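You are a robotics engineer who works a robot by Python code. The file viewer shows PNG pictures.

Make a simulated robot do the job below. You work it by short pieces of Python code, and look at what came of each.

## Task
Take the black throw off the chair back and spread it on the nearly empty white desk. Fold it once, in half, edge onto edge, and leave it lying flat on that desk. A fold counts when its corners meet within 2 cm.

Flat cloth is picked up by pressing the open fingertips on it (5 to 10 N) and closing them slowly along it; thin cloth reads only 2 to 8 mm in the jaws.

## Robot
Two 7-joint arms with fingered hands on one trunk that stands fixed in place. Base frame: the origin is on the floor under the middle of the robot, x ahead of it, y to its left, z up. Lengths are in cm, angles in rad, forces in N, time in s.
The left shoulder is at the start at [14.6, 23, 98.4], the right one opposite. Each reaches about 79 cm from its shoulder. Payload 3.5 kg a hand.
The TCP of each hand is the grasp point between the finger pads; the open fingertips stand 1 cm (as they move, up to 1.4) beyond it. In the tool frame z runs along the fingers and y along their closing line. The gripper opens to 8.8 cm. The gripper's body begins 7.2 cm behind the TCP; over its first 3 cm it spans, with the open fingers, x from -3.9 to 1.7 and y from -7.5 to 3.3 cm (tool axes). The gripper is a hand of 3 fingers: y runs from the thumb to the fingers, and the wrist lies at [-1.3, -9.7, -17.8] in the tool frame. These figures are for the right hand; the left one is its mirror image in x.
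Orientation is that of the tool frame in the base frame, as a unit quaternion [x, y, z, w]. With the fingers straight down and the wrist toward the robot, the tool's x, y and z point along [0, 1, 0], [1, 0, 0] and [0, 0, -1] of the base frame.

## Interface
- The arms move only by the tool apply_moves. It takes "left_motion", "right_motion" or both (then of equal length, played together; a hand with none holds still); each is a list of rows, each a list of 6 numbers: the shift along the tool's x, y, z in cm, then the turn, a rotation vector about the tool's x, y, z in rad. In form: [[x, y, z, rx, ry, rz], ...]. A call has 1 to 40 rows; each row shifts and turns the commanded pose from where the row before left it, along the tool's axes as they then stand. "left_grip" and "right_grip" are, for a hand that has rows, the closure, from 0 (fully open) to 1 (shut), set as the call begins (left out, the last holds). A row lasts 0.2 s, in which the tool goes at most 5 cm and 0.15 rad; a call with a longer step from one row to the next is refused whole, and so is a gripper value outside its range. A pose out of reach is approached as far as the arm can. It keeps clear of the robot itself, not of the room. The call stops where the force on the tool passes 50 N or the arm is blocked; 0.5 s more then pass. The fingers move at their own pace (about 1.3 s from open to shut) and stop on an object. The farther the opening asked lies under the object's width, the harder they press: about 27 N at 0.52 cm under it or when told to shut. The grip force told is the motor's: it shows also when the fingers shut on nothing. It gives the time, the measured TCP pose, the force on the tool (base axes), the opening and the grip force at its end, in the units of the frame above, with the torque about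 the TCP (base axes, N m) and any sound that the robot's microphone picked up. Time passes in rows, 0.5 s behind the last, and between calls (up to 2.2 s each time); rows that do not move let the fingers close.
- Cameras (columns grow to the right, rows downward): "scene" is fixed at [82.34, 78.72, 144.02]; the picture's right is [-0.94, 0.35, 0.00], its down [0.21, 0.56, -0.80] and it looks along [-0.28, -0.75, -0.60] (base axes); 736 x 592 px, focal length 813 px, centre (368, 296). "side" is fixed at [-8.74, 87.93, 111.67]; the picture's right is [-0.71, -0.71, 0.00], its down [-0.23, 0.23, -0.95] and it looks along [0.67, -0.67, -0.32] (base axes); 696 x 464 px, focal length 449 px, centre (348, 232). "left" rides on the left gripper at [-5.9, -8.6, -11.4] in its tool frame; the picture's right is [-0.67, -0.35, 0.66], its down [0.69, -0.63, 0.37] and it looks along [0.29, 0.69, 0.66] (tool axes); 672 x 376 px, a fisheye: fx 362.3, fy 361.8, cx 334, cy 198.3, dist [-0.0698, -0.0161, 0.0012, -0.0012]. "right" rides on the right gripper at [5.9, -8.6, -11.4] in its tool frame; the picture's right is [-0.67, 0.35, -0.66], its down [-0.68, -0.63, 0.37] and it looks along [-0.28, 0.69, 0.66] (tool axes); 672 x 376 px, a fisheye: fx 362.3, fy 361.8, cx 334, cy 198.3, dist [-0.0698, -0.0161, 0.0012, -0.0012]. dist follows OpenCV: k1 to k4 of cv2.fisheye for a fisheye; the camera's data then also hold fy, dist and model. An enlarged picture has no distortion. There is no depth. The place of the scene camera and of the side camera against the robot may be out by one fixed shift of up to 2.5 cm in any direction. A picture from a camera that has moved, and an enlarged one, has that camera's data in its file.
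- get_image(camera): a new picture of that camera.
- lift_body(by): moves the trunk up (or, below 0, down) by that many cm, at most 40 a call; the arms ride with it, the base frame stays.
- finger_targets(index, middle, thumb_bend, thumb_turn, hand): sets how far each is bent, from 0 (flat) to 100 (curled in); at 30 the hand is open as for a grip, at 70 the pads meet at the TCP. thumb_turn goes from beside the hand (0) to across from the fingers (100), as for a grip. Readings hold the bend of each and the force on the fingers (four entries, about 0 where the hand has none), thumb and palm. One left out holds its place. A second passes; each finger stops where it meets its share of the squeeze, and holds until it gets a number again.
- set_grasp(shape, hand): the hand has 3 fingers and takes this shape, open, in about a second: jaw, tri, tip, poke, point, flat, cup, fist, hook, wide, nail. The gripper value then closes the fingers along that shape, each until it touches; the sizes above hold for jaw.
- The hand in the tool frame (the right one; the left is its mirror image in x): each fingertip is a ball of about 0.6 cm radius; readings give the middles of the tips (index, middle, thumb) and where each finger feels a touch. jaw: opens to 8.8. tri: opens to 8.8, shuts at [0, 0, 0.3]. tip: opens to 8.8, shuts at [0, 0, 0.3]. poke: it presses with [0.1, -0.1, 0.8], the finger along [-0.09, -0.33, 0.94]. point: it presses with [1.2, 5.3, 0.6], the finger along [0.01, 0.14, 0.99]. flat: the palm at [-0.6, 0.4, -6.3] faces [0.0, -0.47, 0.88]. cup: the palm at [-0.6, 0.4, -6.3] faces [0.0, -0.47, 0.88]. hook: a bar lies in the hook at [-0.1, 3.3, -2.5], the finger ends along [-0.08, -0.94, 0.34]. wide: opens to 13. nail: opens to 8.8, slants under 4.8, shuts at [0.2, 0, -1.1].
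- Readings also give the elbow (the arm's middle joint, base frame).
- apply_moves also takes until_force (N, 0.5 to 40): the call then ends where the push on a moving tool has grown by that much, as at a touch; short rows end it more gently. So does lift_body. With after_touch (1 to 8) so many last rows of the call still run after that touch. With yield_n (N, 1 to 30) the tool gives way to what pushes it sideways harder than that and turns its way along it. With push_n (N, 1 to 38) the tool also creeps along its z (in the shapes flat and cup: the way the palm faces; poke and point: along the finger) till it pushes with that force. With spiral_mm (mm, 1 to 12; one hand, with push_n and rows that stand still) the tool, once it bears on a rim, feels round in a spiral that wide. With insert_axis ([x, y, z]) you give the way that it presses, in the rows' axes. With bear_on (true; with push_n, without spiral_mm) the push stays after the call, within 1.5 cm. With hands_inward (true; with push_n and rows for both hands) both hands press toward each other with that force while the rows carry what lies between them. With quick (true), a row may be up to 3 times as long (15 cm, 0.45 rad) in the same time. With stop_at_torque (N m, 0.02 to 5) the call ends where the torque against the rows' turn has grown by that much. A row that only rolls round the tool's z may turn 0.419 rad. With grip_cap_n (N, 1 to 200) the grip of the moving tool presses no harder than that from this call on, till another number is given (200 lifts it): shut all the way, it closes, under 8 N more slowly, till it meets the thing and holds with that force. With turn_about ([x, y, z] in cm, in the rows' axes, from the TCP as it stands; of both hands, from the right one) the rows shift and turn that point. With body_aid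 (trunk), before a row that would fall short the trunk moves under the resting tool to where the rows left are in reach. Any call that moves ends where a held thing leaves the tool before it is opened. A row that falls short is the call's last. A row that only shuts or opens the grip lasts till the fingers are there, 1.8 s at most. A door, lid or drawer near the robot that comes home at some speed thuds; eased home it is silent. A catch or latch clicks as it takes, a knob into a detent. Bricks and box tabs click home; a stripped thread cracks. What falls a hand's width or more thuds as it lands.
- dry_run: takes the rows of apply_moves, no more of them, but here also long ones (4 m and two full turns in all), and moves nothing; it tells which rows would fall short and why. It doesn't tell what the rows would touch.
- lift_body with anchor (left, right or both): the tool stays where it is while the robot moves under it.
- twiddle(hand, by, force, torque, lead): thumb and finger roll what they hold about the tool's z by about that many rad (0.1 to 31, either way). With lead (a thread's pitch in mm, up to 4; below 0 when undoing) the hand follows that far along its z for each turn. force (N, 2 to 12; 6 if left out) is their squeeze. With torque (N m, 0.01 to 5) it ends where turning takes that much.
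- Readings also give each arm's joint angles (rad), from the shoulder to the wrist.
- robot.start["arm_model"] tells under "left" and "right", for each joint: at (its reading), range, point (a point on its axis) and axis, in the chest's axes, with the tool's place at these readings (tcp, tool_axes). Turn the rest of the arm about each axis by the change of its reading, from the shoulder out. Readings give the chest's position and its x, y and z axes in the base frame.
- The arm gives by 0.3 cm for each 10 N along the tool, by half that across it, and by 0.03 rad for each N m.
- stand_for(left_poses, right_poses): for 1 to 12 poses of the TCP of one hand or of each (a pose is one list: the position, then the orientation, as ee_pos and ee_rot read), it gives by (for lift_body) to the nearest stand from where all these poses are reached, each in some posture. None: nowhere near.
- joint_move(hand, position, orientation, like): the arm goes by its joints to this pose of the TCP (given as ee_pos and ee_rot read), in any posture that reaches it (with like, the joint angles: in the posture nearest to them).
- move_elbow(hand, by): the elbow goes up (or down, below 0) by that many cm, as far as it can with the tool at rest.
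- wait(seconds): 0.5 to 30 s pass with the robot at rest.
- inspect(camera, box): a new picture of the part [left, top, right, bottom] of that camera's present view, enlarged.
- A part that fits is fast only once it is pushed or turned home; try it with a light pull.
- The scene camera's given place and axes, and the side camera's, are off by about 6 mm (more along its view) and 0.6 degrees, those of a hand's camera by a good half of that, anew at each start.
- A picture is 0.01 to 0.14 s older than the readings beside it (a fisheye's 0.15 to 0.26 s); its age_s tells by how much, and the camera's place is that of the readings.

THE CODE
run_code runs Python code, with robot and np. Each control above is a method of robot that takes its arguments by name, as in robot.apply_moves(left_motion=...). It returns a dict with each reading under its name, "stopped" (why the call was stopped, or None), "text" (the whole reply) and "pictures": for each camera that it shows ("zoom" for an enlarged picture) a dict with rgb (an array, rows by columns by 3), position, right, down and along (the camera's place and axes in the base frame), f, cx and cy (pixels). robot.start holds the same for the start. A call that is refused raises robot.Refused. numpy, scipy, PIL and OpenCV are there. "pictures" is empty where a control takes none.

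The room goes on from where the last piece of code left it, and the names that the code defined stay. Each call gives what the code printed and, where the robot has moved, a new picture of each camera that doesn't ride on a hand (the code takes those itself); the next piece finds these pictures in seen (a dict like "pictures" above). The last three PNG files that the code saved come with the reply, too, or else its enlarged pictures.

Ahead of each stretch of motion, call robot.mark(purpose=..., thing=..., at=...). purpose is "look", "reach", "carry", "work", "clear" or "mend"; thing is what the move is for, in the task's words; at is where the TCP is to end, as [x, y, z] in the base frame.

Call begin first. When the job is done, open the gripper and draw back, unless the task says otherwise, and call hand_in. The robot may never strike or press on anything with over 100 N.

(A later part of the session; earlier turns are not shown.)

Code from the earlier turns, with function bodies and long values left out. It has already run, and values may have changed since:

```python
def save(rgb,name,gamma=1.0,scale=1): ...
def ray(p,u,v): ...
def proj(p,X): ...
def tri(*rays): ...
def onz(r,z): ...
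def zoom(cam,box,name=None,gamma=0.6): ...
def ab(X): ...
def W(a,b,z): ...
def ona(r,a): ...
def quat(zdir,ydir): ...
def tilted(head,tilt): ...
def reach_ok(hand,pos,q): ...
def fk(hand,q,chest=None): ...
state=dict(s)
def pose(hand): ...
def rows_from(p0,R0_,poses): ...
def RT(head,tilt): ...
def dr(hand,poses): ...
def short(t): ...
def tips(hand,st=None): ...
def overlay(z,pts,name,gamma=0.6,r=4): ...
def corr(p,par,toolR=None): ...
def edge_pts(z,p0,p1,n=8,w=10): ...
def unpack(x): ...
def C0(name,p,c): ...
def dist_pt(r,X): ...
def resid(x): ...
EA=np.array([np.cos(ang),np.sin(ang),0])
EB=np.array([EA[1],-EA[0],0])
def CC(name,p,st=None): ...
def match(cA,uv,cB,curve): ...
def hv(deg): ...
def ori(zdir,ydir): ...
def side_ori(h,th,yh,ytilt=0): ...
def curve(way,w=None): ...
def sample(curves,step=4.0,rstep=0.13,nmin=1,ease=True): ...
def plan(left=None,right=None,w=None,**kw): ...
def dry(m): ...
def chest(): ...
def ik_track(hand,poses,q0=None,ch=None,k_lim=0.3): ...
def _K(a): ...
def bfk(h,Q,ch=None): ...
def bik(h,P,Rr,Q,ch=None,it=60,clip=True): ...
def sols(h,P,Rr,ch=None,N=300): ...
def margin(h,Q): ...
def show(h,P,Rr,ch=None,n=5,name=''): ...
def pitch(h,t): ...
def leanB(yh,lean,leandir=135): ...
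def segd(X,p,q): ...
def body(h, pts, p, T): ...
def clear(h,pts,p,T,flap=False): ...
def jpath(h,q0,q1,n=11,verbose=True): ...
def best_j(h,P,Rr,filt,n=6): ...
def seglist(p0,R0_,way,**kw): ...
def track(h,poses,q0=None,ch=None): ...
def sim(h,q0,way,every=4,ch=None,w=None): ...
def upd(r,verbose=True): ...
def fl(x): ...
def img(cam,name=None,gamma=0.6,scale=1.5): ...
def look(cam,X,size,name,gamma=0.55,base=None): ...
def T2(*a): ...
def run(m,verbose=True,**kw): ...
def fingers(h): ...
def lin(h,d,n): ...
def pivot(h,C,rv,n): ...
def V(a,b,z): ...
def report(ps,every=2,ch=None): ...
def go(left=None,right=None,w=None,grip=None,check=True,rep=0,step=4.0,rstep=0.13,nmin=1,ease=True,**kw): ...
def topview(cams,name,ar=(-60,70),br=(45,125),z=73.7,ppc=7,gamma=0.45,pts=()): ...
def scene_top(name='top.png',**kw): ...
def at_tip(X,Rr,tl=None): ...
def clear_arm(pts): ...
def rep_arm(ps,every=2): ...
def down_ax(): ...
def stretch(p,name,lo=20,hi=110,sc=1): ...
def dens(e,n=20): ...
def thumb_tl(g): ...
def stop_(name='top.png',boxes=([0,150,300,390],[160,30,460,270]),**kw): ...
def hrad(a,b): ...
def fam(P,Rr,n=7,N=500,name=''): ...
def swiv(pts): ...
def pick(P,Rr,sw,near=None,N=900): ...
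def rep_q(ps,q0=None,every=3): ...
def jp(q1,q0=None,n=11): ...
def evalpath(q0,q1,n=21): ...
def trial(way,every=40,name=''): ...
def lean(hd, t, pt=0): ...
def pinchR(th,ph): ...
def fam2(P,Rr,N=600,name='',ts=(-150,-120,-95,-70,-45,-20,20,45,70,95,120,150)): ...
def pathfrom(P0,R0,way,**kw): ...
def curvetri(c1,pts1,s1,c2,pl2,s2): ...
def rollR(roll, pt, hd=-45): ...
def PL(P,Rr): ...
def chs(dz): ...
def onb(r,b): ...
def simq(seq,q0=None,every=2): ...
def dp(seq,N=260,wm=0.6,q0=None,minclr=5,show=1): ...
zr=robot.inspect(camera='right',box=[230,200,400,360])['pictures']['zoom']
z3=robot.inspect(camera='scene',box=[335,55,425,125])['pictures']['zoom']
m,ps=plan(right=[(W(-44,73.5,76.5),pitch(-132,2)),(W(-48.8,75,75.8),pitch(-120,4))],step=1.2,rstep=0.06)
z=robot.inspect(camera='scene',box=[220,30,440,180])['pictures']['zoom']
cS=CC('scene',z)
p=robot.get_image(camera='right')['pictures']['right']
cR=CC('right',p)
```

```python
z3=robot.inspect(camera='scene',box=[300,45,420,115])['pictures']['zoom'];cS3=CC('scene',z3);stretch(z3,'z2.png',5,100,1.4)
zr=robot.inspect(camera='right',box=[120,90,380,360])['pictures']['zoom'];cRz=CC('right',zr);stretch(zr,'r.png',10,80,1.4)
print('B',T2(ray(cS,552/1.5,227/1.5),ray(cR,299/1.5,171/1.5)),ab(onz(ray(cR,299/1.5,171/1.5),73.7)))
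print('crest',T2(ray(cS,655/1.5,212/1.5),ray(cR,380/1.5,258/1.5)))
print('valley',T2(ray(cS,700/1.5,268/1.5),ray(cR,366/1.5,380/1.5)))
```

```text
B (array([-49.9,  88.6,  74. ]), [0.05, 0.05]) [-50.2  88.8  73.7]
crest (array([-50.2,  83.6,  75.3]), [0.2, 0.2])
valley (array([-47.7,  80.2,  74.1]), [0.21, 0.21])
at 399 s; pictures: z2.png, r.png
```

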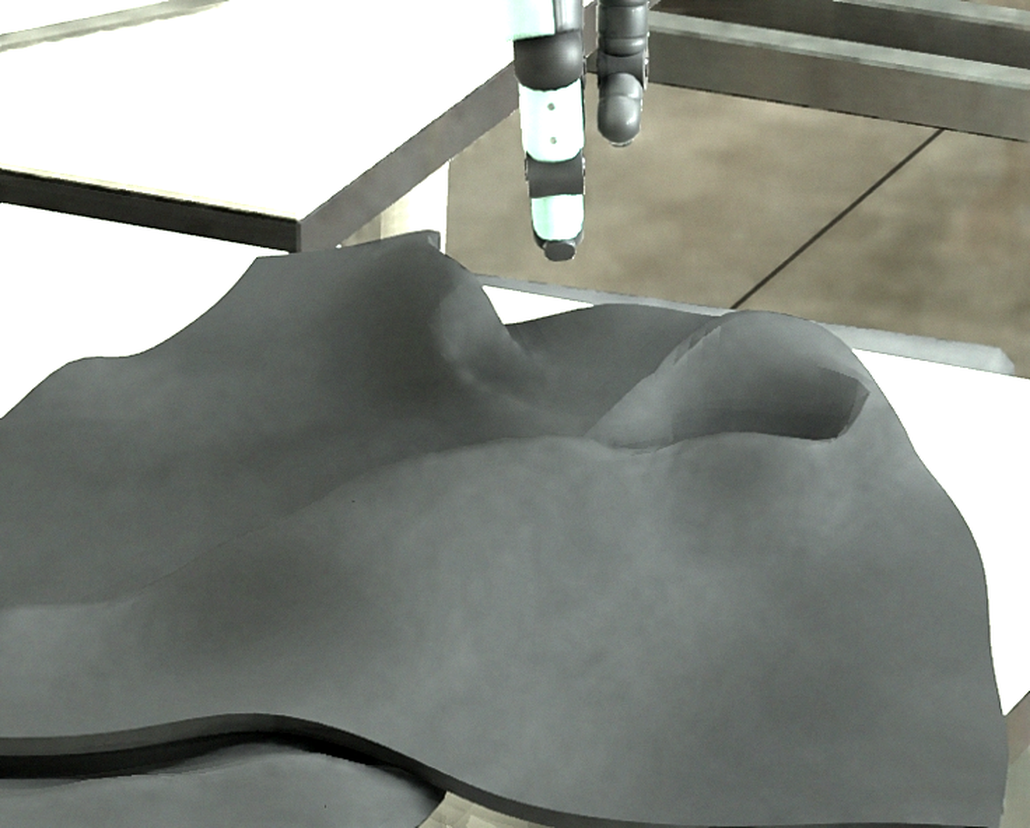

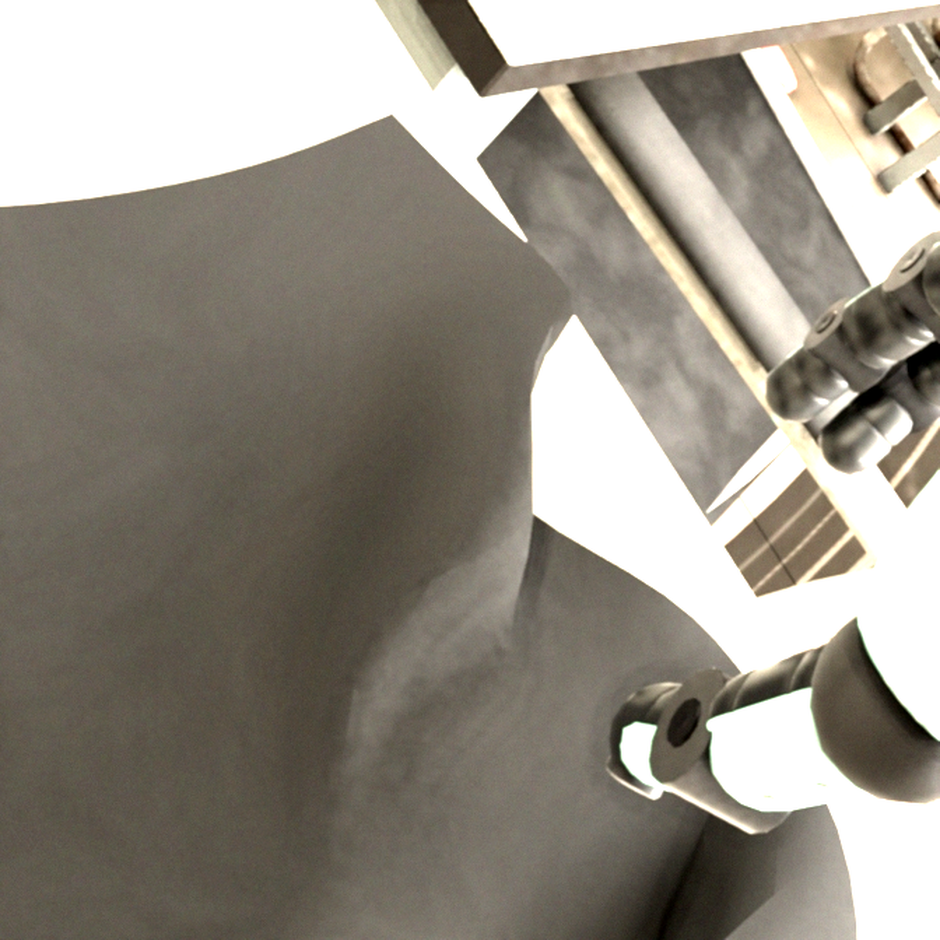

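```python
robot.mark(purpose="work",thing="wave in the black throw (smooth it out)",at=fl(W(-47.2,86.3,74.6)))
r=go(right=[(W(-46.4,81.2,78),pitch(-92,18))],step=1.0,rstep=0.09,grip=0.92);fingers('right')
r=go(right=[(W(-46.7,82.6,76.2),pitch(-90,19)),(W(-47.0,84.8,74.75),pitch(-88,21)),(W(-47.2,86.5,74.55),pitch(-88,22))],step=0.5,ease=False,until_force=4);fingers('right')
z3=robot.inspect(camera='scene',box=[290,40,410,115])['pictures']['zoom'];cS3=CC('scene',z3);stretch(z3,'z2.png',5,100,1.4)
p=robot.get_image(camera='right')['pictures']['right']; stretch(p,'r.png',0,110,1.5);cR=CC('right',p)
```

```text
stopped: None t 400.4
left [ 58.4  10.8 111.9] F [0.4, 1.0, 0.0] w 6.29 gf 0.1 q [ 2.44  1.72 -0.68  1.44  2.86 -2.2   0.76] elb [ 55.1 -14.9 100.1]
right [-46.4  81.2  77.9] F [0.0, 0.3, -0.4] w 0.56 gf 0.1 q [ 1.36  2.35 -1.85  1.16  1.69 -0.54  1.35] elb [-25.4  44.9 101.2]
["right joints allow a turn about the tool's z of: [1.047, -0.175]"]
right tips [array([-46.8,  82.2,  77.8]), array([-47.9,  81.2,  77.7]), array([-45.7,  80.6,  77.3])] ff [0.0, 0.0, 0.0, 0.0, 0.0, 0.1] bend [66.0, 67.0, 67.0, 100.0]
stopped: None t 403.7
left [ 58.4  10.7 111.9] F [-1.3, -0.2, 0.3] w 6.29 gf 0.1 q [ 2.44  1.72 -0.68  1.44  2.86 -2.2   0.76] elb [ 55.1 -14.9 100.1]
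right [-47.2  86.4  74.8] F [0.1, 0.8, 1.0] w 0.59 gf 0.1 q [ 1.45  2.12 -2.08  0.87  1.82 -0.33  1.18] elb [-23.8  49.9  96.2]
["right joints allow a turn about the tool's z of: [0.698, 0.0]"]
right tips [array([-47.6,  87.5,  74.8]), array([-48.6,  86.5,  74.7]), array([-46.6,  85.8,  74. ])] ff [0.0, 0.0, 0.1, 0.1, 0.1, 0.1] bend [66.0, 67.0, 67.0, 100.0]
at 404 s; pictures: scene, side, z2.png, r.png
```

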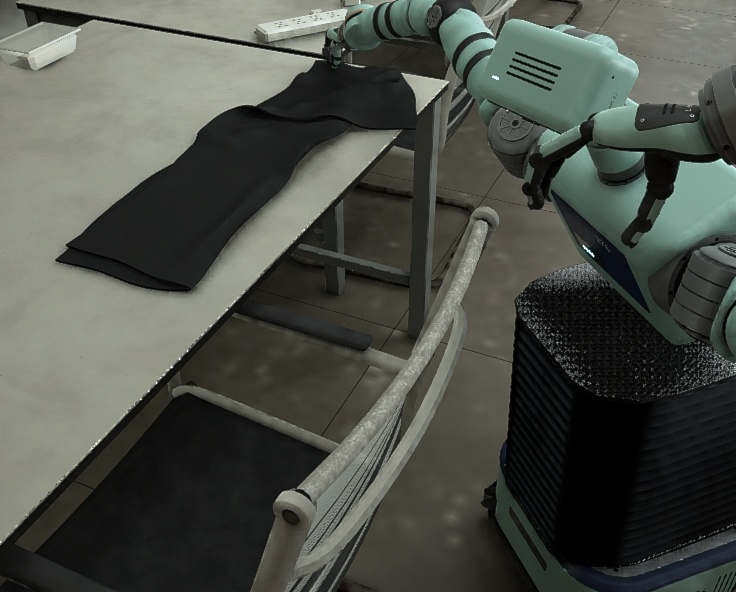

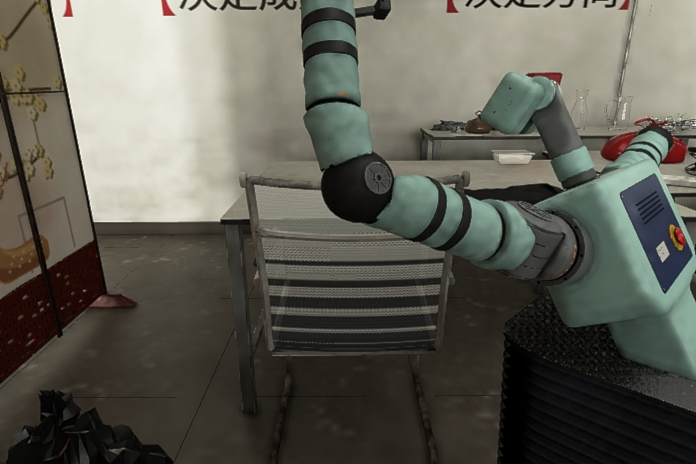

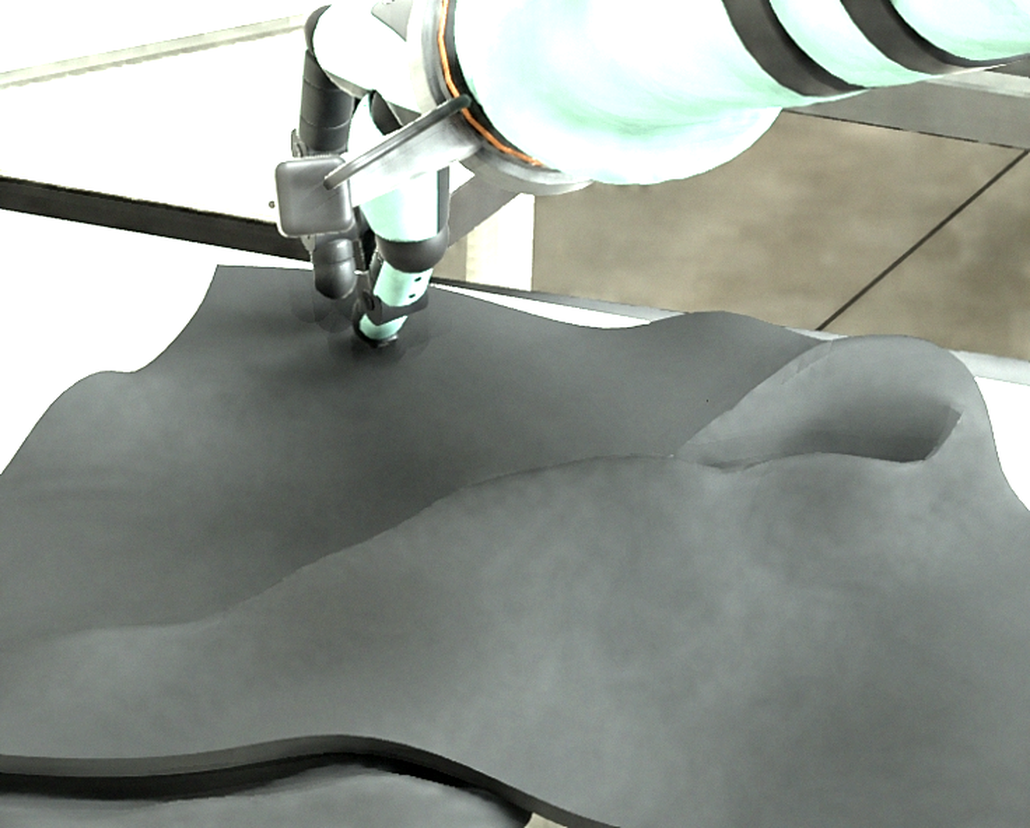

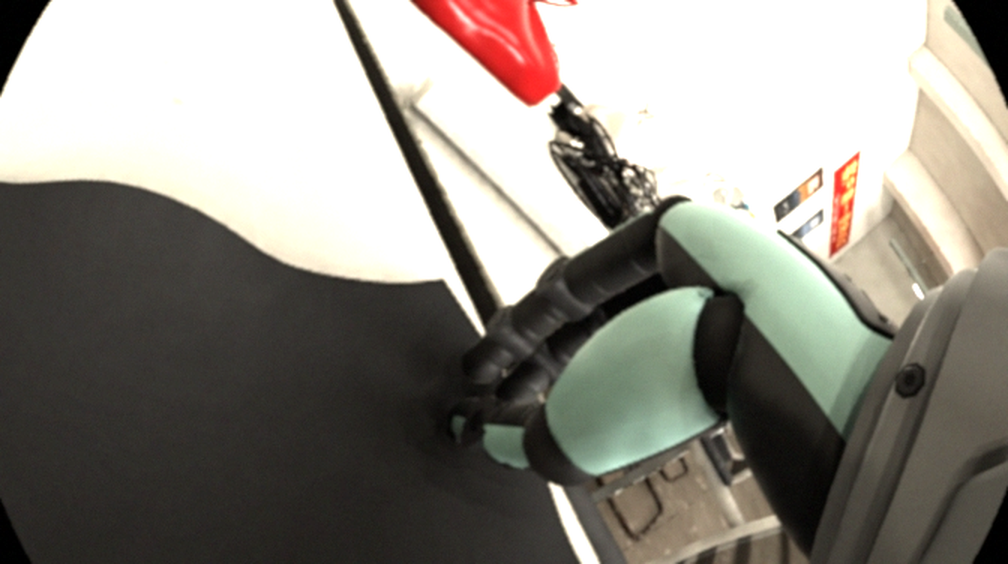

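```python
print('B',ab(onz(ray(cR,443/1.5,281/1.5),73.7)),ab(onz(ray(cS3,217/1.4,265/1.4),73.7)))
TT=np.array([0,-3.78,0.31])
for hd,pt_ in [(-135,25),(-120,25),(-150,25),(-135,15),(-120,15),(-105,15)]:
    Rr=pitch(hd,pt_)
    way=[(W(-40,80,84),pitch(-105,15)),(W(-26,66,84),pitch(hd,pt_-8)),at_tip(W(-22.5,58.3,77),Rr,TT),at_tip(W(-23,58.3,72.5),Rr,TT),at_tip(W(-27,58.3,72.5),Rr,TT),at_tip(W(-27.3,59.8,74.3),Rr,TT)]
    m,ps=plan(right=way,step=4);print(hd,pt_);dry(m);rep_q(ps,every=5)
```

```text
B [-49.6  92.4  73.7] [-50.2  92.6  73.7]
-135 25
18 rows: ['right hand would fall short: row 12, 13, 14 (row 12: joint 2, 7 at its end (1 is at the shoulder); short by 3.6 cm and 0.052 rad; another posture of the arm reaches the last pose; with body_aid the robot looks for a place from which the rows are in reach)']
4 [-40.2  80.2  84. ] el [-24.  44. 103.] sw44 [ 1.26  2.42 -1.46  1.28  1.75 -1.11  1.68] e0.0 desk 19.6 chair 35.6
9 [-27.7  67.7  84. ] el [-21.  42. 108.] sw39 [ 1.03  2.57 -1.12  1.9   2.11 -1.82  2.68] e3.3 desk 16.8 chair 34.7
14 [-26.2  58.3  74.6] el [-17.  44. 109.] sw22 [ 0.69  2.57 -1.11  2.34  1.97 -1.63  3.  ] e3.9 desk 5.8 chair 33.9
17 [-30.6  59.8  76.2] el [-19.  44. 109.] sw22 [ 0.78  2.57 -1.27  2.25  1.87 -1.57  3.  ] e4.8 desk 6.0 chair 34.3
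-120 25
18 rows: ['right hand would fall short: row 12, 13, 14, 16, 17 (row 12: joint 2, 7 at its end (1 is at the shoulder); short by 3.3 cm and 0.052 rad; another posture of the arm reaches the last pose; with body_aid the robot looks for a place from which the rows are in reach)']
4 [-40.3  80.3  84. ] el [-24.  44. 103.] sw44 [ 1.26  2.41 -1.46  1.27  1.75 -1.1   1.67] e0.0 desk 19.6 chair 35.6
9 [-28.  68.  84.] el [-24.  40. 106.] sw47 [ 1.24  2.57 -1.22  2.02  1.89 -1.72  2.51] e5.8 desk 15.7 chair 35.3
14 [-26.1  59.1  74.5] el [-25.  40. 105.] sw43 [ 1.3   2.57 -1.47  2.47  1.71 -1.97  3.  ] e2.1 desk 8.0 chair 35.5
17 [-30.5  60.6  76.2] el [-26.  40. 105.] sw44 [ 1.35  2.57 -1.56  2.37  1.58 -1.82  2.94] e5.7 desk 6.9 chair 35.7
-150 25
20 rows: ['right hand would fall short: row 13, 14, 15, 16 (row 13: joint 2, 7 at its end (1 is at the shoulder); short by 1.5 cm and 0.035 rad; another posture of the arm reaches the last pose; with body_aid the robot looks for a place from which the rows are in reach)']
4 [-40.2  80.2  84. ] el [-24.  44. 104.] sw43 [ 1.25  2.42 -1.46  1.28  1.75 -1.1   1.68] e0.0 desk 19.6 chair 35.6
9 [-30.8  70.8  84. ] el [-20.  43. 109.] sw32 [ 0.88  2.57 -1.12  1.68  2.13 -1.71  2.55] e0.1 desk 19.2 chair 34.4
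14 [-25.4  58.3  80.3] el [-17.  44. 109.] sw24 [ 0.7   2.57 -1.03  2.17  2.4  -1.84  3.  ] e7.1 desk 8.4 chair 33.9
19 [-30.5  58.9  76.2] el [-15.  46. 109.] sw12 [ 0.53  2.57 -1.14  2.1   2.19 -1.55  3.  ] e4.0 desk 6.1 chair 33.6
-135 15
19 rows: ['right hand would fall short: row 12, 13, 14, 18 (row 12: joint 2, 7 at its end (1 is at the shoulder); short by 0.9 cm and 0.017 rad; another posture of the arm reaches the last pose; with body_aid the robot looks for a place from which the rows are in reach)']
4 [-40.7  80.6  83.9] el [-25.  44. 103.] sw44 [ 1.27  2.4  -1.48  1.25  1.74 -1.08  1.65] e0.0 desk 19.4 chair 35.6
9 [-28.8  68.8  84. ] el [-22.  41. 107.] sw42 [ 1.11  2.57 -1.19  1.81  2.12 -1.69  2.47] e3.9 desk 18.3 chair 35.0
14 [-26.2  58.2  76.5] el [-25.  40. 106.] sw45 [ 1.27  2.57 -1.36  2.33  2.05 -1.92  3.  ] e4.6 desk 9.6 chair 35.4
18 [-30.9  59.8  75.6] el [-25.  40. 106.] sw41 [ 1.27  2.57 -1.5   2.21  1.89 -1.75  2.91] e5.0 desk 8.1 chair 35.5
-120 15
18 rows: ['right hand would fall short: row 11, 12, 13, 14, 15, 16, 17 (row 11: joint 2, 6 at its end (1 is at the shoulder); short by 1.9 cm and 0.035 rad; another posture of the arm reaches the last pose; with body_aid the robot looks for a place from which the rows are in reach)']
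4 [-40.3  80.3  84. ] el [-24.  44. 103.] sw44 [ 1.26  2.41 -1.46  1.27  1.75 -1.1   1.68] e0.0 desk 19.6 chair 35.6
9 [-27.8  67.8  84. ] el [-25.  40. 106.] sw50 [ 1.31  2.57 -1.24  1.95  2.   -1.68  2.37] e6.4 desk 17.3 chair 35.4
14 [-26.3  59.2  73.9] el [-28.  39. 102.] sw56 [ 1.61  2.57 -1.61  2.42  1.73 -1.96  2.95] e5.0 desk 8.4 chair 36.2
17 [-30.8  60.7  75.6] el [-28.  39. 103.] sw51 [ 1.52  2.57 -1.62  2.31  1.63 -1.74  2.71] e8.4 desk 7.6 chair 36.1
-105 15
18 rows: ['right hand would fall short: row 8, 9, 10, 11, 12, 13, 14, 15, 16 (row 8: joint 2 at its end (1 is at the shoulder); short by 0.9 cm and 0.0 rad; another posture of the arm reaches the last pose; with body_aid the robot looks for a place from which the rows are in reach)']
4 [-40.4  80.4  84. ] el [-24.  44. 103.] sw44 [ 1.26  2.41 -1.47  1.27  1.75 -1.1   1.67] e0.0 desk 19.5 chair 35.6
9 [-28.  68.  84.] el [-27.  39. 104.] sw56 [ 1.46  2.57 -1.32  2.03  1.85 -1.56  2.14] e9.2 desk 16.4 chair 35.8
14 [-26.   60.1  73.9] el [-29.  39. 100.] sw58 [ 1.68  2.57 -1.69  2.51  1.44 -1.75  2.65] e9.1 desk 8.5 chair 36.4
17 [-30.4  61.6  75.6] el [-26.  40. 104.] sw43 [ 1.36  2.57 -1.63  2.41  1.35 -1.31  2.47] e13.2 desk 6.3 chair 35.8
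at 404 s; pictures: scene, side
```

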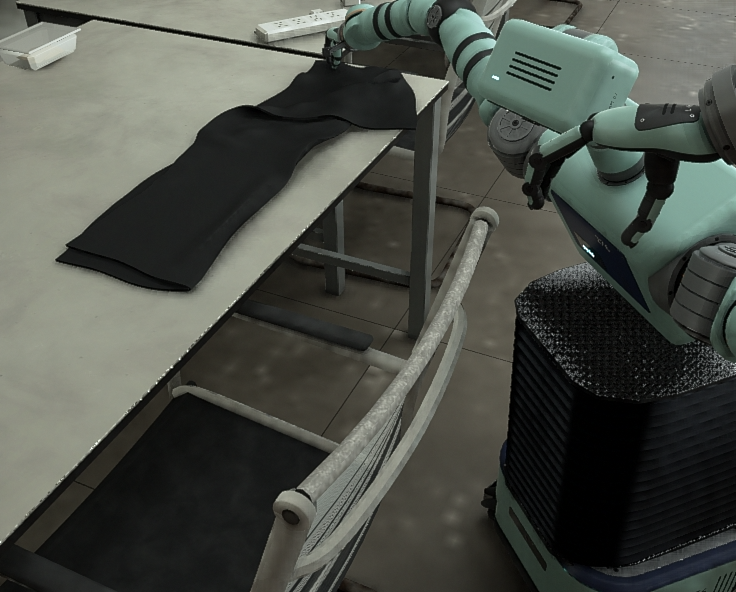

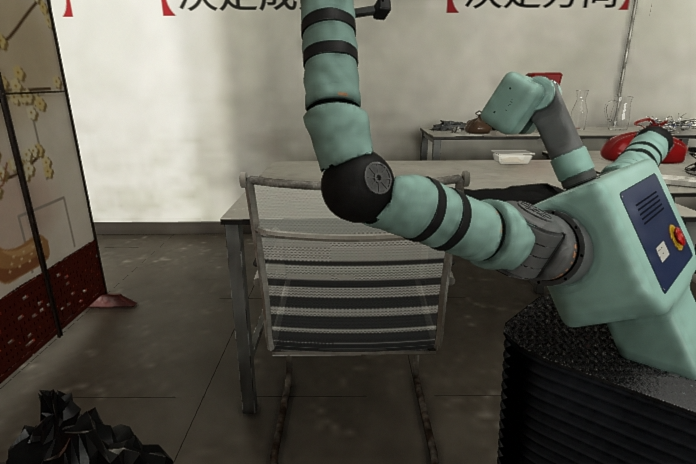

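```python
ts=(45,70,95,120,150)
for hd,pt_ in [(-65,25),(-45,30),(-30,30),(-85,20),(-45,55)]:
    Rr=pitch(hd,pt_);fam2(*at_tip(W(-26.7,58.4,72.5),Rr,TT),name=str((hd,pt_)),ts=ts,N=300)
for hd,t_,pt_ in [(-135,20,15),(-135,30,20),(-125,30,20),(-120,35,25)]:
    Rr=lean(hd,t_,pt_)
    way=[(W(-40,80,84),pitch(-105,15)),(W(-26,68,83),lean(hd,t_-5,pt_-5)),at_tip(W(-21,62,77),Rr,TT),at_tip(W(-22,61.5,73.9),Rr,TT),at_tip(W(-27,61,73.9),Rr,TT),(W(-27,61,74.3),Rr)]
    m,ps=plan(right=way,step=4);print(hd,t_,pt_);dry(m);rep_q(ps,every=6)
```

```text
(-65, 25) [-27.8  61.5  74.4] 108
   sw  75 [-1.15  0.65  1.2   2.45  0.68 -0.99  1.78] el [-35.  21.  94.] wr [-23.  46.  86.] m 0.0 desk 13.8
   sw  93 [-0.86  0.54  1.26  2.46  0.88 -1.17  1.48] el [-35.  20.  85.] wr [-23.  46.  86.] m 0.05 desk 13.8
   sw 120 [-0.46  0.44  1.39  2.47  1.07 -1.5   1.18] el [-32.  22.  73.] wr [-23.  46.  86.] m 0.05 desk 13.8
   sw 150 [ 0.01  0.39  1.58  2.47  1.21 -1.9   0.93] el [-25.  29.  63.] wr [-23.  46.  86.] m 0.04 desk 13.8
(-45, 30) [-26.7  61.5  74.7] 127
   sw  74 [-1.15  0.54  1.13  2.36  0.45 -0.39  1.42] el [-34.  18.  94.] wr [-28.  44.  85.] m 0.0 desk 14.2
   sw  94 [-0.87  0.42  1.25  2.37  1.02 -0.63  0.82] el [-34.  16.  84.] wr [-28.  44.  85.] m 0.14 desk 14.3
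   sw 120 [-0.49  0.32  1.44  2.38  1.31 -1.05  0.56] el [-31.  18.  73.] wr [-28.  44.  85.] m 0.14 desk 14.3
   sw 152 [ 0.01  0.32  1.7   2.38  1.5  -1.64  0.45] el [-24.  27.  63.] wr [-28.  44.  85.] m 0.14 desk 14.3
   sw  75 [-1.15  0.53  1.13  2.36 -2.86  0.39 -1.95] el [-34.  17.  93.] wr [-28.  44.  85.] m 0.0 desk 14.3
   sw  91 [-0.91  0.43  1.23  2.37 -2.47  0.59 -2.57] el [-34.  16.  86.] wr [-28.  44.  85.] m 0.14 desk 14.3
   sw 128 [-0.36  0.31  1.5   2.38 -2.43  1.2   3.  ] el [-30.  20.  70.] wr [-28.  44.  85.] m 0.0 desk 14.3
   sw 149 [-0.03  0.31  1.68  2.38 -2.59  1.58  2.66] el [-25.  26.  63.] wr [-28.  44.  85.] m 0.14 desk 14.3
(-30, 30) [-25.9  61.4  74.7] 124
   sw  80 [-1.07  0.51  1.16  2.23  1.84 -0.24 -0.19] el [-35.  17.  91.] wr [-32.  45.  85.] m 0.08 desk 13.6
   sw  95 [-0.86  0.42  1.27  2.24  1.73 -0.53 -0.02] el [-34.  16.  84.] wr [-32.  45.  85.] m 0.28 desk 13.6
   sw 120 [-0.49  0.34  1.47  2.24  1.74 -1.01  0.09] el [-32.  19.  74.] wr [-32.  45.  85.] m 0.27 desk 13.6
   sw 151 [-0.04  0.35  1.73  2.24  1.81 -1.63  0.21] el [-26.  27.  64.] wr [-32.  45.  85.] m 0.27 desk 13.6
   sw  74 [-1.15  0.54  1.13  2.23 -1.16  0.13  2.66] el [-34.  18.  94.] wr [-32.  45.  85.] m 0.0 desk 13.6
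   sw 112 [-0.61  0.36  1.4   2.24 -1.86  0.86  2.76] el [-33.  18.  77.] wr [-32.  45.  85.] m 0.25 desk 13.6
   sw 160 [ 0.1   0.38  1.81  2.24 -2.44  1.82  2.25] el [-24.  30.  62.] wr [-32.  45.  85.] m 0.27 desk 13.6
(-85, 20) [-28.9  61.   74.1] 111
   sw  74 [-1.15  0.81  1.27  2.45  1.02 -1.52  2.16] el [-36.  26.  95.] wr [-20.  49.  88.] m 0.0 desk 12.6
   sw  95 [-0.79  0.71  1.28  2.46  1.11 -1.79  1.96] el [-36.  25.  85.] wr [-20.  49.  88.] m 0.06 desk 12.6
   sw 121 [-0.38  0.6   1.34  2.46  1.17 -2.1   1.74] el [-33.  27.  73.] wr [-20.  49.  88.] m 0.05 desk 12.6
   sw 146 [ 0.02  0.52  1.44  2.47  1.16 -2.36  1.49] el [-27.  32.  65.] wr [-20.  49.  88.] m 0.04 desk 12.1
   sw 123 [-0.36  0.59  1.35  2.46  2.86  2.11 -2.87] el [-33.  28.  73.] wr [-20.  49.  88.] m 0.0 desk 12.6
   sw 146 [0.01 0.52 1.44 2.47 2.55 2.35 2.89] el [-27.  32.  65.] wr [-20.  49.  88.] m 0.04 desk 12.1
(-45, 55) [-26.7  60.3  75.8] 192
   sw  66 [-1.15  0.5   0.81  2.38 -1.02 -0.74  2.79] el [-34.  16.  92.] wr [-28.  40.  78.] m 0.0 desk 15.1
   sw  96 [-0.79  0.21  1.03  2.39 -0.62 -0.24  1.93] el [-31.  12.  80.] wr [-28.  40.  78.] m 0.12 desk 15.1
   sw 120 [-0.44  0.04  1.29  2.4   1.08 -0.36  0.15] el [-26.  13.  70.] wr [-28.  40.  78.] m 0.11 desk 15.1
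   sw 147 [ 0.   -0.    1.65  2.41  1.46 -0.87 -0.13] el [-19.  19.  61.] wr [-28.  40.  78.] m 0.11 desk 15.1
   sw  71 [-1.09  0.44  0.84  2.38  1.79  0.64 -0.77] el [-34.  15.  90.] wr [-28.  40.  78.] m 0.06 desk 15.1
   sw  95 [-0.8   0.21  1.03  2.39  2.39  0.24 -1.31] el [-31.  12.  80.] wr [-28.  40.  78.] m 0.12 desk 15.1
   sw 123 [-0.39  0.03  1.34  2.41 -2.18  0.42  3.  ] el [-25.  13.  68.] wr [-28.  40.  78.] m 0.0 desk 15.1
   sw 152 [ 0.08  0.01  1.72  2.41 -2.16  0.97  2.49] el [-18.  21.  60.] wr [-28.  40.  78.] m 0.11 desk 15.1
-135 20 15
18 rows: ['every row is in reach']
5 [-38.2  78.5  84. ] el [-24.  44. 104.] sw43 [ 1.19  2.44 -1.38  1.36  1.81 -1.25  1.81] e0.0 desk 20.0 chair 35.4
11 [-24.6  65.2  81.5] el [-18.  44. 109.] sw29 [ 0.76  2.57 -0.98  1.79  2.46 -1.95  2.58] e0.4 desk 17.1 chair 34.0
17 [-27.   61.   74.3] el [-19.  44. 108.] sw27 [ 0.8   2.52 -1.15  2.    2.25 -1.78  2.68] e0.0 desk 9.5 chair 34.4
-135 30 20
16 rows: ['every row is in reach']
5 [-36.3  76.8  83.9] el [-23.  44. 105.] sw41 [ 1.11  2.44 -1.3   1.41  1.88 -1.43  1.91] e0.0 desk 20.0 chair 35.2
11 [-24.5  62.7  78.2] el [-16.  47. 108.] sw26 [ 0.6   2.49 -0.9   1.86  2.48 -2.06  2.63] e0.0 desk 11.4 chair 34.0
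15 [-27.   61.   74.3] el [-18.  47. 107.] sw25 [ 0.66  2.44 -1.04  1.93  2.33 -1.94  2.65] e0.0 desk 7.5 chair 34.4
-125 30 20
17 rows: ['every row is in reach']
5 [-37.7  78.   84. ] el [-24.  44. 104.] sw43 [ 1.18  2.44 -1.37  1.37  1.82 -1.29  1.8 ] e0.0 desk 20.0 chair 35.4
11 [-24.2  63.8  79.2] el [-18.  44. 109.] sw29 [ 0.74  2.54 -0.96  1.9   2.35 -1.93  2.44] e0.0 desk 13.9 chair 34.0
16 [-27.   61.   74.3] el [-19.  45. 108.] sw27 [ 0.78  2.51 -1.13  2.03  2.17 -1.78  2.48] e0.0 desk 8.8 chair 34.4
-120 35 25
17 rows: ['every row is in reach']
5 [-37.7  78.1  84. ] el [-24.  44. 105.] sw43 [ 1.18  2.45 -1.37  1.38  1.81 -1.28  1.78] e0.0 desk 19.9 chair 35.4
11 [-24.1  64.2  79.1] el [-18.  45. 109.] sw30 [ 0.74  2.53 -0.94  1.93  2.28 -1.93  2.36] e0.0 desk 13.3 chair 34.1
16 [-27.   61.   74.3] el [-19.  45. 108.] sw27 [ 0.78  2.51 -1.12  2.07  2.09 -1.77  2.41] e0.0 desk 8.2 chair 34.4
at 404 s; pictures: scene, side
```

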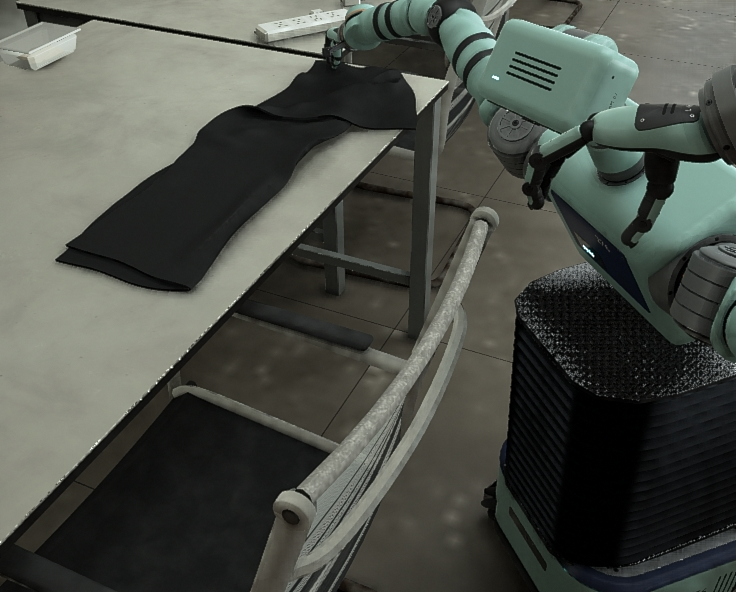

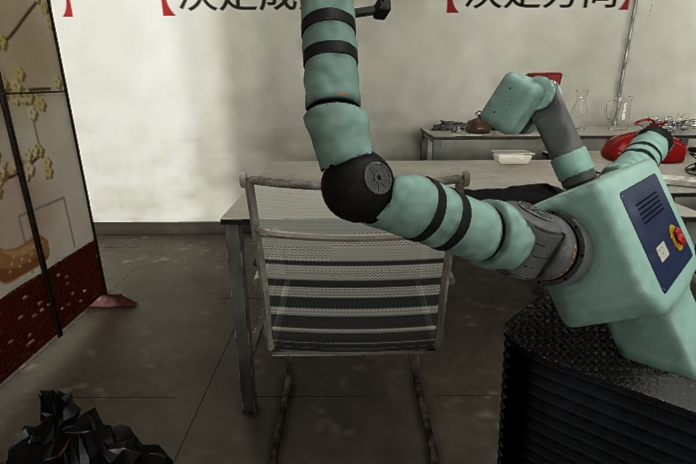

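```python
for hd,t_,pt_ in [(-135,25,35),(-125,30,35),(-115,35,35),(-135,35,35),(-125,25,28),(-110,30,28)]:
    Rr=lean(hd,t_,pt_)
    way=[(W(-40,80,84),pitch(-105,15)),(W(-27,68,84),lean(hd,t_-3,pt_-8)),at_tip(W(-22,58.6,76),Rr,TT),at_tip(W(-23.5,58.4,72.5),Rr,TT),at_tip(W(-26.3,58.4,72.5),Rr,TT),at_tip(W(-27,60.5,74.3),Rr,TT),(W(-27.5,60.5,74.8),Rr)]
    m,ps=plan(right=way,step=3);print(hd,t_,pt_,'y',ab(Rr.apply([0,10,0])),'z',ab(Rr.apply([0,0,10])));dry(m);rep_q(ps,every=8)
```

```text
-135 25 35 y [-8.2  2.4  5.2] z [-5.7 -3.5 -7.4]
27 rows: ['every row is in reach']
7 [-38.9  79.   84. ] el [-24.  44. 104.] sw42 [ 1.19  2.44 -1.4   1.35  1.76 -1.2   1.79] e0.0 desk 19.6 chair 35.4
15 [-26.8  67.7  84. ] el [-16.  46. 109.] sw25 [ 0.58  2.53 -0.86  1.7   2.36 -2.09  2.58] e0.0 desk 16.0 chair 33.7
23 [-29.8  60.3  75.4] el [-17.  47. 107.] sw21 [ 0.61  2.47 -1.07  2.08  2.11 -1.97  2.87] e0.0 desk 5.1 chair 34.2
26 [-27.5  60.5  74.8] el [-16.  48. 107.] sw22 [ 0.55  2.45 -0.96  2.09  2.19 -2.03  2.95] e0.0 desk 4.5 chair 34.1
-125 30 35 y [-8.1  4.1  4.3] z [-5.6 -3.2 -7.6]
25 rows: ['every row is in reach']
7 [-38.4  78.5  84. ] el [-24.  44. 104.] sw42 [ 1.18  2.44 -1.39  1.37  1.77 -1.24  1.8 ] e0.0 desk 19.6 chair 35.4
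15 [-25.1  64.3  82.3] el [-17.  44. 109.] sw29 [ 0.73  2.57 -0.93  1.97  2.24 -2.01  2.52] e1.1 desk 13.6 chair 33.9
23 [-29.1  61.8  75.8] el [-19.  45. 108.] sw26 [ 0.76  2.5  -1.13  2.11  1.99 -1.91  2.66] e0.0 desk 6.8 chair 34.4
24 [-27.5  60.5  74.8] el [-18.  46. 108.] sw26 [ 0.72  2.49 -1.08  2.17  2.02 -1.94  2.75] e0.0 desk 5.8 chair 34.3
-115 35 35 y [-7.7  5.6  3.1] z [-5.4 -3.1 -7.8]
25 rows: ['every row is in reach']
7 [-38.5  78.6  84. ] el [-24.  44. 104.] sw43 [ 1.2   2.45 -1.4   1.36  1.77 -1.22  1.75] e0.0 desk 19.8 chair 35.4
15 [-25.   64.2  81.9] el [-20.  43. 109.] sw35 [ 0.9   2.57 -1.01  2.03  2.13 -1.94  2.32] e1.6 desk 14.2 chair 34.4
23 [-29.   62.   75.5] el [-21.  43. 108.] sw32 [ 0.96  2.53 -1.26  2.16  1.84 -1.81  2.43] e0.0 desk 8.1 chair 34.7
24 [-27.5  60.5  74.8] el [-21.  43. 108.] sw31 [ 0.93  2.54 -1.23  2.23  1.87 -1.84  2.52] e0.0 desk 7.4 chair 34.7
-135 35 35 y [-8.2  3.3  4.7] z [-5.7 -4.7 -6.7]
28 rows: ['every row is in reach']
7 [-38.9  79.   84. ] el [-24.  44. 104.] sw42 [ 1.19  2.43 -1.4   1.34  1.77 -1.21  1.77] e0.0 desk 19.6 chair 35.4
15 [-28.2  69.2  84. ] el [-17.  47. 107.] sw29 [ 0.63  2.45 -0.88  1.59  2.33 -2.14  2.4 ] e0.0 desk 16.1 chair 34.2
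23 [-28.6  59.6  74.5] el [-16.  49. 106.] sw19 [ 0.47  2.44 -0.95  2.05  2.2  -2.    2.76] e0.0 desk 3.6 chair 34.0
27 [-27.5  60.5  74.8] el [-16.  49. 106.] sw20 [ 0.44  2.43 -0.89  2.02  2.26 -2.05  2.78] e0.0 desk 3.9 chair 34.0
-125 25 28 y [-8.7  3.4  3.6] z [-4.6 -3.  -8.3]
25 rows: ['every row is in reach']
7 [-38.5  78.6  84. ] el [-24.  44. 104.] sw43 [ 1.2   2.44 -1.39  1.36  1.78 -1.23  1.79] e0.0 desk 19.8 chair 35.4
15 [-25.1  63.8  82. ] el [-19.  43. 109.] sw33 [ 0.85  2.57 -1.    1.98  2.26 -1.98  2.53] e1.7 desk 14.5 chair 34.2
23 [-29.2  61.6  75.7] el [-21.  43. 107.] sw31 [ 0.93  2.52 -1.24  2.1   1.99 -1.88  2.64] e0.0 desk 8.5 chair 34.7
24 [-27.5  60.5  74.8] el [-20.  44. 108.] sw31 [ 0.9   2.51 -1.19  2.16  2.03 -1.91  2.73] e0.0 desk 7.7 chair 34.7
-110 30 28 y [-8.   5.6  2.2] z [-4.3 -2.7 -8.6]
25 rows: ['right hand would fall short: row 21 (row 21: joint 2 at its end (1 is at the shoulder); short by 1.0 cm and 0.0 rad; another posture of the arm reaches the last pose; with body_aid the robot looks for a place from which the rows are in reach)']
7 [-38.5  78.6  84. ] el [-24.  43. 104.] sw43 [ 1.22  2.45 -1.41  1.36  1.78 -1.2   1.73] e0.0 desk 19.9 chair 35.5
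15 [-25.   64.2  81.7] el [-22.  41. 108.] sw43 [ 1.11  2.57 -1.12  2.04  2.1  -1.89  2.25] e2.5 desk 15.6 chair 34.9
23 [-29.1  62.   75.3] el [-25.  40. 106.] sw42 [ 1.26  2.57 -1.43  2.17  1.8  -1.79  2.34] e0.7 desk 9.6 chair 35.4
24 [-27.5  60.5  74.8] el [-24.  40. 106.] sw42 [ 1.24  2.57 -1.4   2.25  1.83 -1.83  2.43] e0.9 desk 9.0 chair 35.4
at 404 s; pictures: scene, side
```

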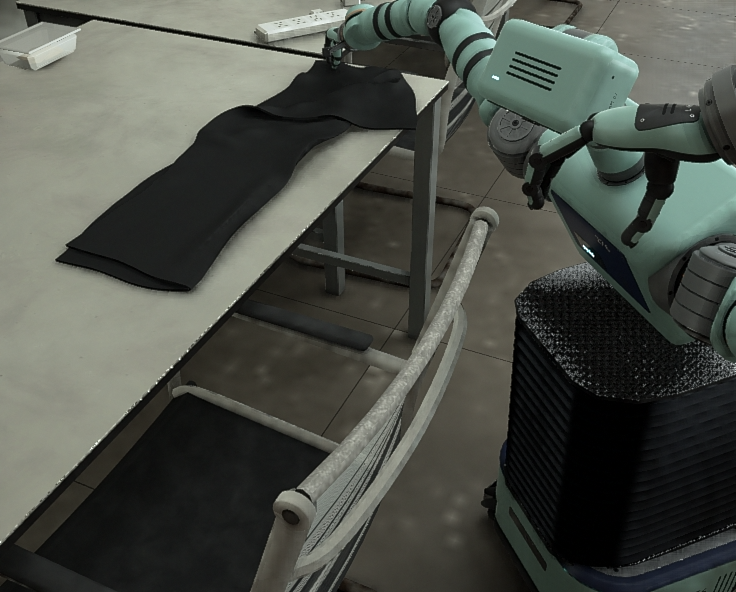

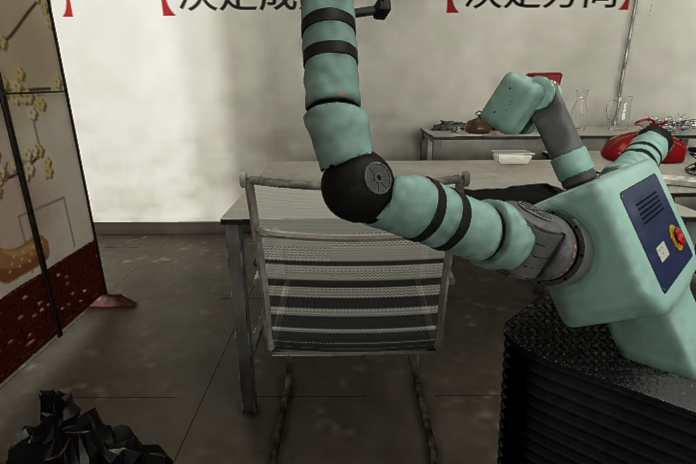

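```python
def fullpath(q0,q1,n=25):
    Q=np.linspace(q0,q1,n);p,T,pts,_=bfk('right',Q);dev=segd(p,p[0],p[-1]);A_=p@EA;B_=p@EB
    over=(B_>55)
    return dict(dev=round(dev.max(),1),zmin=round(p[over,2].min(),1) if over.any() else 99,zmax=round(p[:,2].max(),1),amin=round(A_.min(),1),arm=min(clear_arm(x) for x in pts),L=round(np.linalg.norm(np.diff(p,axis=0),axis=1).sum(),1))
res=[]
for P1,R1 in [(W(-46.5,86,81),pitch(-86,24)),(W(-45,87,85),pitch(-82,26))]:
    m,ps=plan(right=[(P1,R1)],step=2);q1=track('right',ps['right'])[-1][0];print(q1.round(2))
    for P2,R2 in [(W(-43,84,86),pitch(-78,30)),(W(-40,78,87),pitch(-72,32)),(W(-36,70,87),pitch(-65,35)),(W(-33,62,86),pitch(-60,38)),(W(-30,55,84),pitch(-55,42)),(W(-43,80,94),pitch(-72,32)),(W(-36,66,94),pitch(-62,35))]:
        Q,pts=sols('right',P2,R2,N=500);k=(Q[:,5]<0)&(Q[:,1]<1.9)&(Q[:,0]<0.5);Q=Q[k];pts=pts[k];s=np.array([swiv(p) for p in pts])
        for sw in (75,90,110):
            if not len(Q): continue
            j=abs(s-sw).argmin()
            if abs(s[j]-sw)>8: continue
            print('  ',ab(P2),sw,Q[j].round(2),fullpath(q1,Q[j]))
```

```text
[ 1.44  2.24 -1.85  0.94  1.73 -0.46  1.13]
   [-43.  84.  86.] 75 [-1.15  1.31  1.42  1.25  1.14 -0.8   1.29] {'dev': np.float64(32.9), 'zmin': np.float64(60.8), 'zmax': np.float64(86.0), 'amin': np.float64(-46.5), 'arm': -1.8, 'L': np.float64(75.5)}
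   [-43.  84.  86.] 90 [-0.86  1.28  1.42  1.26  1.09 -0.97  1.17] {'dev': np.float64(34.6), 'zmin': np.float64(63.7), 'zmax': np.float64(86.0), 'amin': np.float64(-46.5), 'arm': 0.8, 'L': np.float64(75.4)}
   [-43.  84.  86.] 110 [-0.52  1.25  1.45  1.26  0.99 -1.16  1.02] {'dev': np.float64(36.3), 'zmin': np.float64(68.5), 'zmax': np.float64(86.0), 'amin': np.float64(-46.5), 'arm': 4.7, 'L': np.float64(75.9)}
   [-40.  78.  87.] 75 [-1.15  1.06  1.48  1.63  1.06 -0.82  1.34] {'dev': np.float64(42.4), 'zmin': np.float64(53.6), 'zmax': np.float64(87.0), 'amin': np.float64(-46.5), 'arm': -5.0, 'L': np.float64(94.0)}
   [-40.  78.  87.] 90 [-0.98  1.05  1.5   1.63  1.08 -0.95  1.24] {'dev': np.float64(43.1), 'zmin': np.float64(55.6), 'zmax': np.float64(87.0), 'amin': np.float64(-46.5), 'arm': -5.0, 'L': np.float64(93.7)}
   [-40.  78.  87.] 110 [-0.66  1.03  1.54  1.63  1.07 -1.18  1.07] {'dev': np.float64(44.1), 'zmin': np.float64(60.6), 'zmax': np.float64(87.0), 'amin': np.float64(-46.5), 'arm': -1.3, 'L': np.float64(93.4)}
   [-36.  70.  87.] 75 [-1.15  0.76  1.5   2.02  0.96 -0.77  1.37] {'dev': np.float64(50.1), 'zmin': np.float64(47.9), 'zmax': np.float64(87.0), 'amin': np.float64(-46.5), 'arm': -5.0, 'L': np.float64(112.1)}
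   [-36.  70.  87.] 90 [-1.04  0.75  1.53  2.02  1.03 -0.87  1.27] {'dev': np.float64(50.4), 'zmin': np.float64(49.5), 'zmax': np.float64(87.0), 'amin': np.float64(-46.5), 'arm': -5.0, 'L': np.float64(112.0)}
   [-36.  70.  87.] 110 [-0.77  0.75  1.59  2.02  1.12 -1.1   1.09] {'dev': np.float64(50.8), 'zmin': np.float64(53.9), 'zmax': np.float64(87.0), 'amin': np.float64(-46.5), 'arm': -5.0, 'L': np.float64(111.9)}
   [-33.  62.  86.] 90 [-1.04  0.44  1.52  2.31  0.99 -0.74  1.19] {'dev': np.float64(54.9), 'zmin': np.float64(45.8), 'zmax': np.float64(86.0), 'amin': np.float64(-46.5), 'arm': -5.0, 'L': np.float64(127.2)}
   [-33.  62.  86.] 110 [-0.79  0.45  1.63  2.31  1.17 -0.99  0.99] {'dev': np.float64(55.3), 'zmin': np.float64(50.6), 'zmax': np.float64(86.0), 'amin': np.float64(-46.5), 'arm': -5.0, 'L': np.float64(127.6)}
   [-43.  80.  94.] 90 [-1.15  1.16  1.67  1.34  1.35 -0.88  0.97] {'dev': np.float64(37.2), 'zmin': np.float64(60.0), 'zmax': np.float64(94.0), 'amin': np.float64(-46.5), 'arm': -1.8, 'L': np.float64(89.4)}
   [-36.  66.  94.] 90 [-1.15  0.65  1.73  2.02  1.4  -0.85  1.  ] {'dev': np.float64(54.1), 'zmin': np.float64(49.8), 'zmax': np.float64(94.0), 'amin': np.float64(-46.5), 'arm': -5.0, 'L': np.float64(120.8)}
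   [-36.  66.  94.] 110 [-0.9   0.7   1.82  2.01  1.44 -1.14  0.95] {'dev': np.float64(53.8), 'zmin': np.float64(54.9), 'zmax': np.float64(94.0), 'amin': np.float64(-46.5), 'arm': -5.0, 'L': np.float64(117.9)}
[ 1.47  2.29 -1.72  0.93  1.74 -0.51  1.  ]
   [-43.  84.  86.] 75 [-1.15  1.31  1.42  1.25  1.14 -0.8   1.29] {'dev': np.float64(33.7), 'zmin': np.float64(63.0), 'zmax': np.float64(86.0), 'amin': np.float64(-45.0), 'arm': 0.1, 'L': np.float64(77.9)}
   [-43.  84.  86.] 90 [-0.93  1.29  1.42  1.26  1.1  -0.93  1.2 ] {'dev': np.float64(34.5), 'zmin': np.float64(65.4), 'zmax': np.float64(86.0), 'amin': np.float64(-45.0), 'arm': 2.2, 'L': np.float64(77.3)}
   [-43.  84.  86.] 110 [-0.54  1.25  1.44  1.26  1.   -1.15  1.03] {'dev': np.float64(35.9), 'zmin': np.float64(71.0), 'zmax': np.float64(86.0), 'amin': np.float64(-45.0), 'arm': 6.7, 'L': np.float64(76.6)}
   [-40.  78.  87.] 75 [-1.15  1.06  1.48  1.63  1.06 -0.82  1.34] {'dev': np.float64(42.0), 'zmin': np.float64(56.2), 'zmax': np.float64(87.0), 'amin': np.float64(-45.0), 'arm': -5.0, 'L': np.float64(95.6)}
   [-40.  78.  87.] 90 [-0.92  1.04  1.51  1.63  1.08 -1.    1.21] {'dev': np.float64(42.7), 'zmin': np.float64(59.4), 'zmax': np.float64(87.0), 'amin': np.float64(-45.0), 'arm': -2.5, 'L': np.float64(94.5)}
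   [-40.  78.  87.] 110 [-0.66  1.03  1.54  1.63  1.07 -1.18  1.07] {'dev': np.float64(43.3), 'zmin': np.float64(63.7), 'zmax': np.float64(87.0), 'amin': np.float64(-45.0), 'arm': 1.2, 'L': np.float64(93.5)}
   [-36.  70.  87.] 75 [-1.15  0.76  1.5   2.02  0.96 -0.77  1.37] {'dev': np.float64(49.0), 'zmin': np.float64(50.7), 'zmax': np.float64(87.0), 'amin': np.float64(-45.0), 'arm': -5.0, 'L': np.float64(112.7)}
   [-36.  70.  87.] 90 [-0.99  0.75  1.54  2.02  1.05 -0.91  1.24] {'dev': np.float64(49.4), 'zmin': np.float64(53.2), 'zmax': np.float64(87.0), 'amin': np.float64(-45.0), 'arm': -5.0, 'L': np.float64(112.1)}
   [-36.  70.  87.] 110 [-0.7   0.75  1.61  2.02  1.14 -1.17  1.05] {'dev': np.float64(49.9), 'zmin': np.float64(58.7), 'zmax': np.float64(87.0), 'amin': np.float64(-45.0), 'arm': -3.2, 'L': np.float64(111.0)}
   [-33.  62.  86.] 90 [-1.07  0.45  1.51  2.31  0.96 -0.71  1.23] {'dev': np.float64(53.9), 'zmin': np.float64(48.4), 'zmax': np.float64(86.0), 'amin': np.float64(-45.0), 'arm': -5.0, 'L': np.float64(126.7)}
   [-33.  62.  86.] 110 [-0.77  0.45  1.64  2.31  1.18 -1.01  0.98] {'dev': np.float64(54.4), 'zmin': np.float64(54.5), 'zmax': np.float64(86.0), 'amin': np.float64(-45.0), 'arm': -5.0, 'L': np.float64(126.1)}
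   [-43.  80.  94.] 90 [-1.15  1.16  1.67  1.34  1.35 -0.88  0.97] {'dev': np.float64(37.8), 'zmin': np.float64(62.7), 'zmax': np.float64(94.0), 'amin': np.float64(-45.0), 'arm': 0.4, 'L': np.float64(90.9)}
   [-43.  80.  94.] 110 [-0.77  1.19  1.72  1.34  1.24 -1.17  0.87] {'dev': np.float64(38.4), 'zmin': np.float64(70.1), 'zmax': np.float64(94.0), 'amin': np.float64(-45.0), 'arm': 6.7, 'L': np.float64(86.0)}
   [-36.  66.  94.] 90 [-1.15  0.64  1.73  2.02  1.39 -0.84  1.  ] {'dev': np.float64(53.9), 'zmin': np.float64(53.0), 'zmax': np.float64(94.0), 'amin': np.float64(-45.0), 'arm': -5.0, 'L': np.float64(120.8)}
   [-36.  66.  94.] 110 [-0.88  0.71  1.83  2.01  1.44 -1.17  0.94] {'dev': np.float64(53.2), 'zmin': np.float64(59.1), 'zmax': np.float64(94.0), 'amin': np.float64(-45.0), 'arm': -2.9, 'L': np.float64(116.7)}
at 404 s; pictures: none, as the robot has not moved
```

```python
z3=robot.inspect(camera='scene',box=[45,215,205,305])['pictures']['zoom'];cS3=CC('scene',z3);stretch(z3,'z2.png',0,110,1.7)
z4=robot.inspect(camera='scene',box=[45,225,125,285])['pictures']['zoom'];cS4=CC('scene',z4);stretch(z4,'z1.png',0,110,1.3)
pl=robot.get_image(camera='left')['pictures']['left'];u,v=proj(CC('left',pl),W(38,80,74))
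zl=robot.inspect(camera='left',box=[int(u-32),int(v-32),int(u+32),int(v+32)])['pictures']['zoom'];cL=CC('left',zl);stretch(zl,'l.png',0,130,1.3)
```

```text
at 404 s; pictures: z2.png, z1.png, l.png
```

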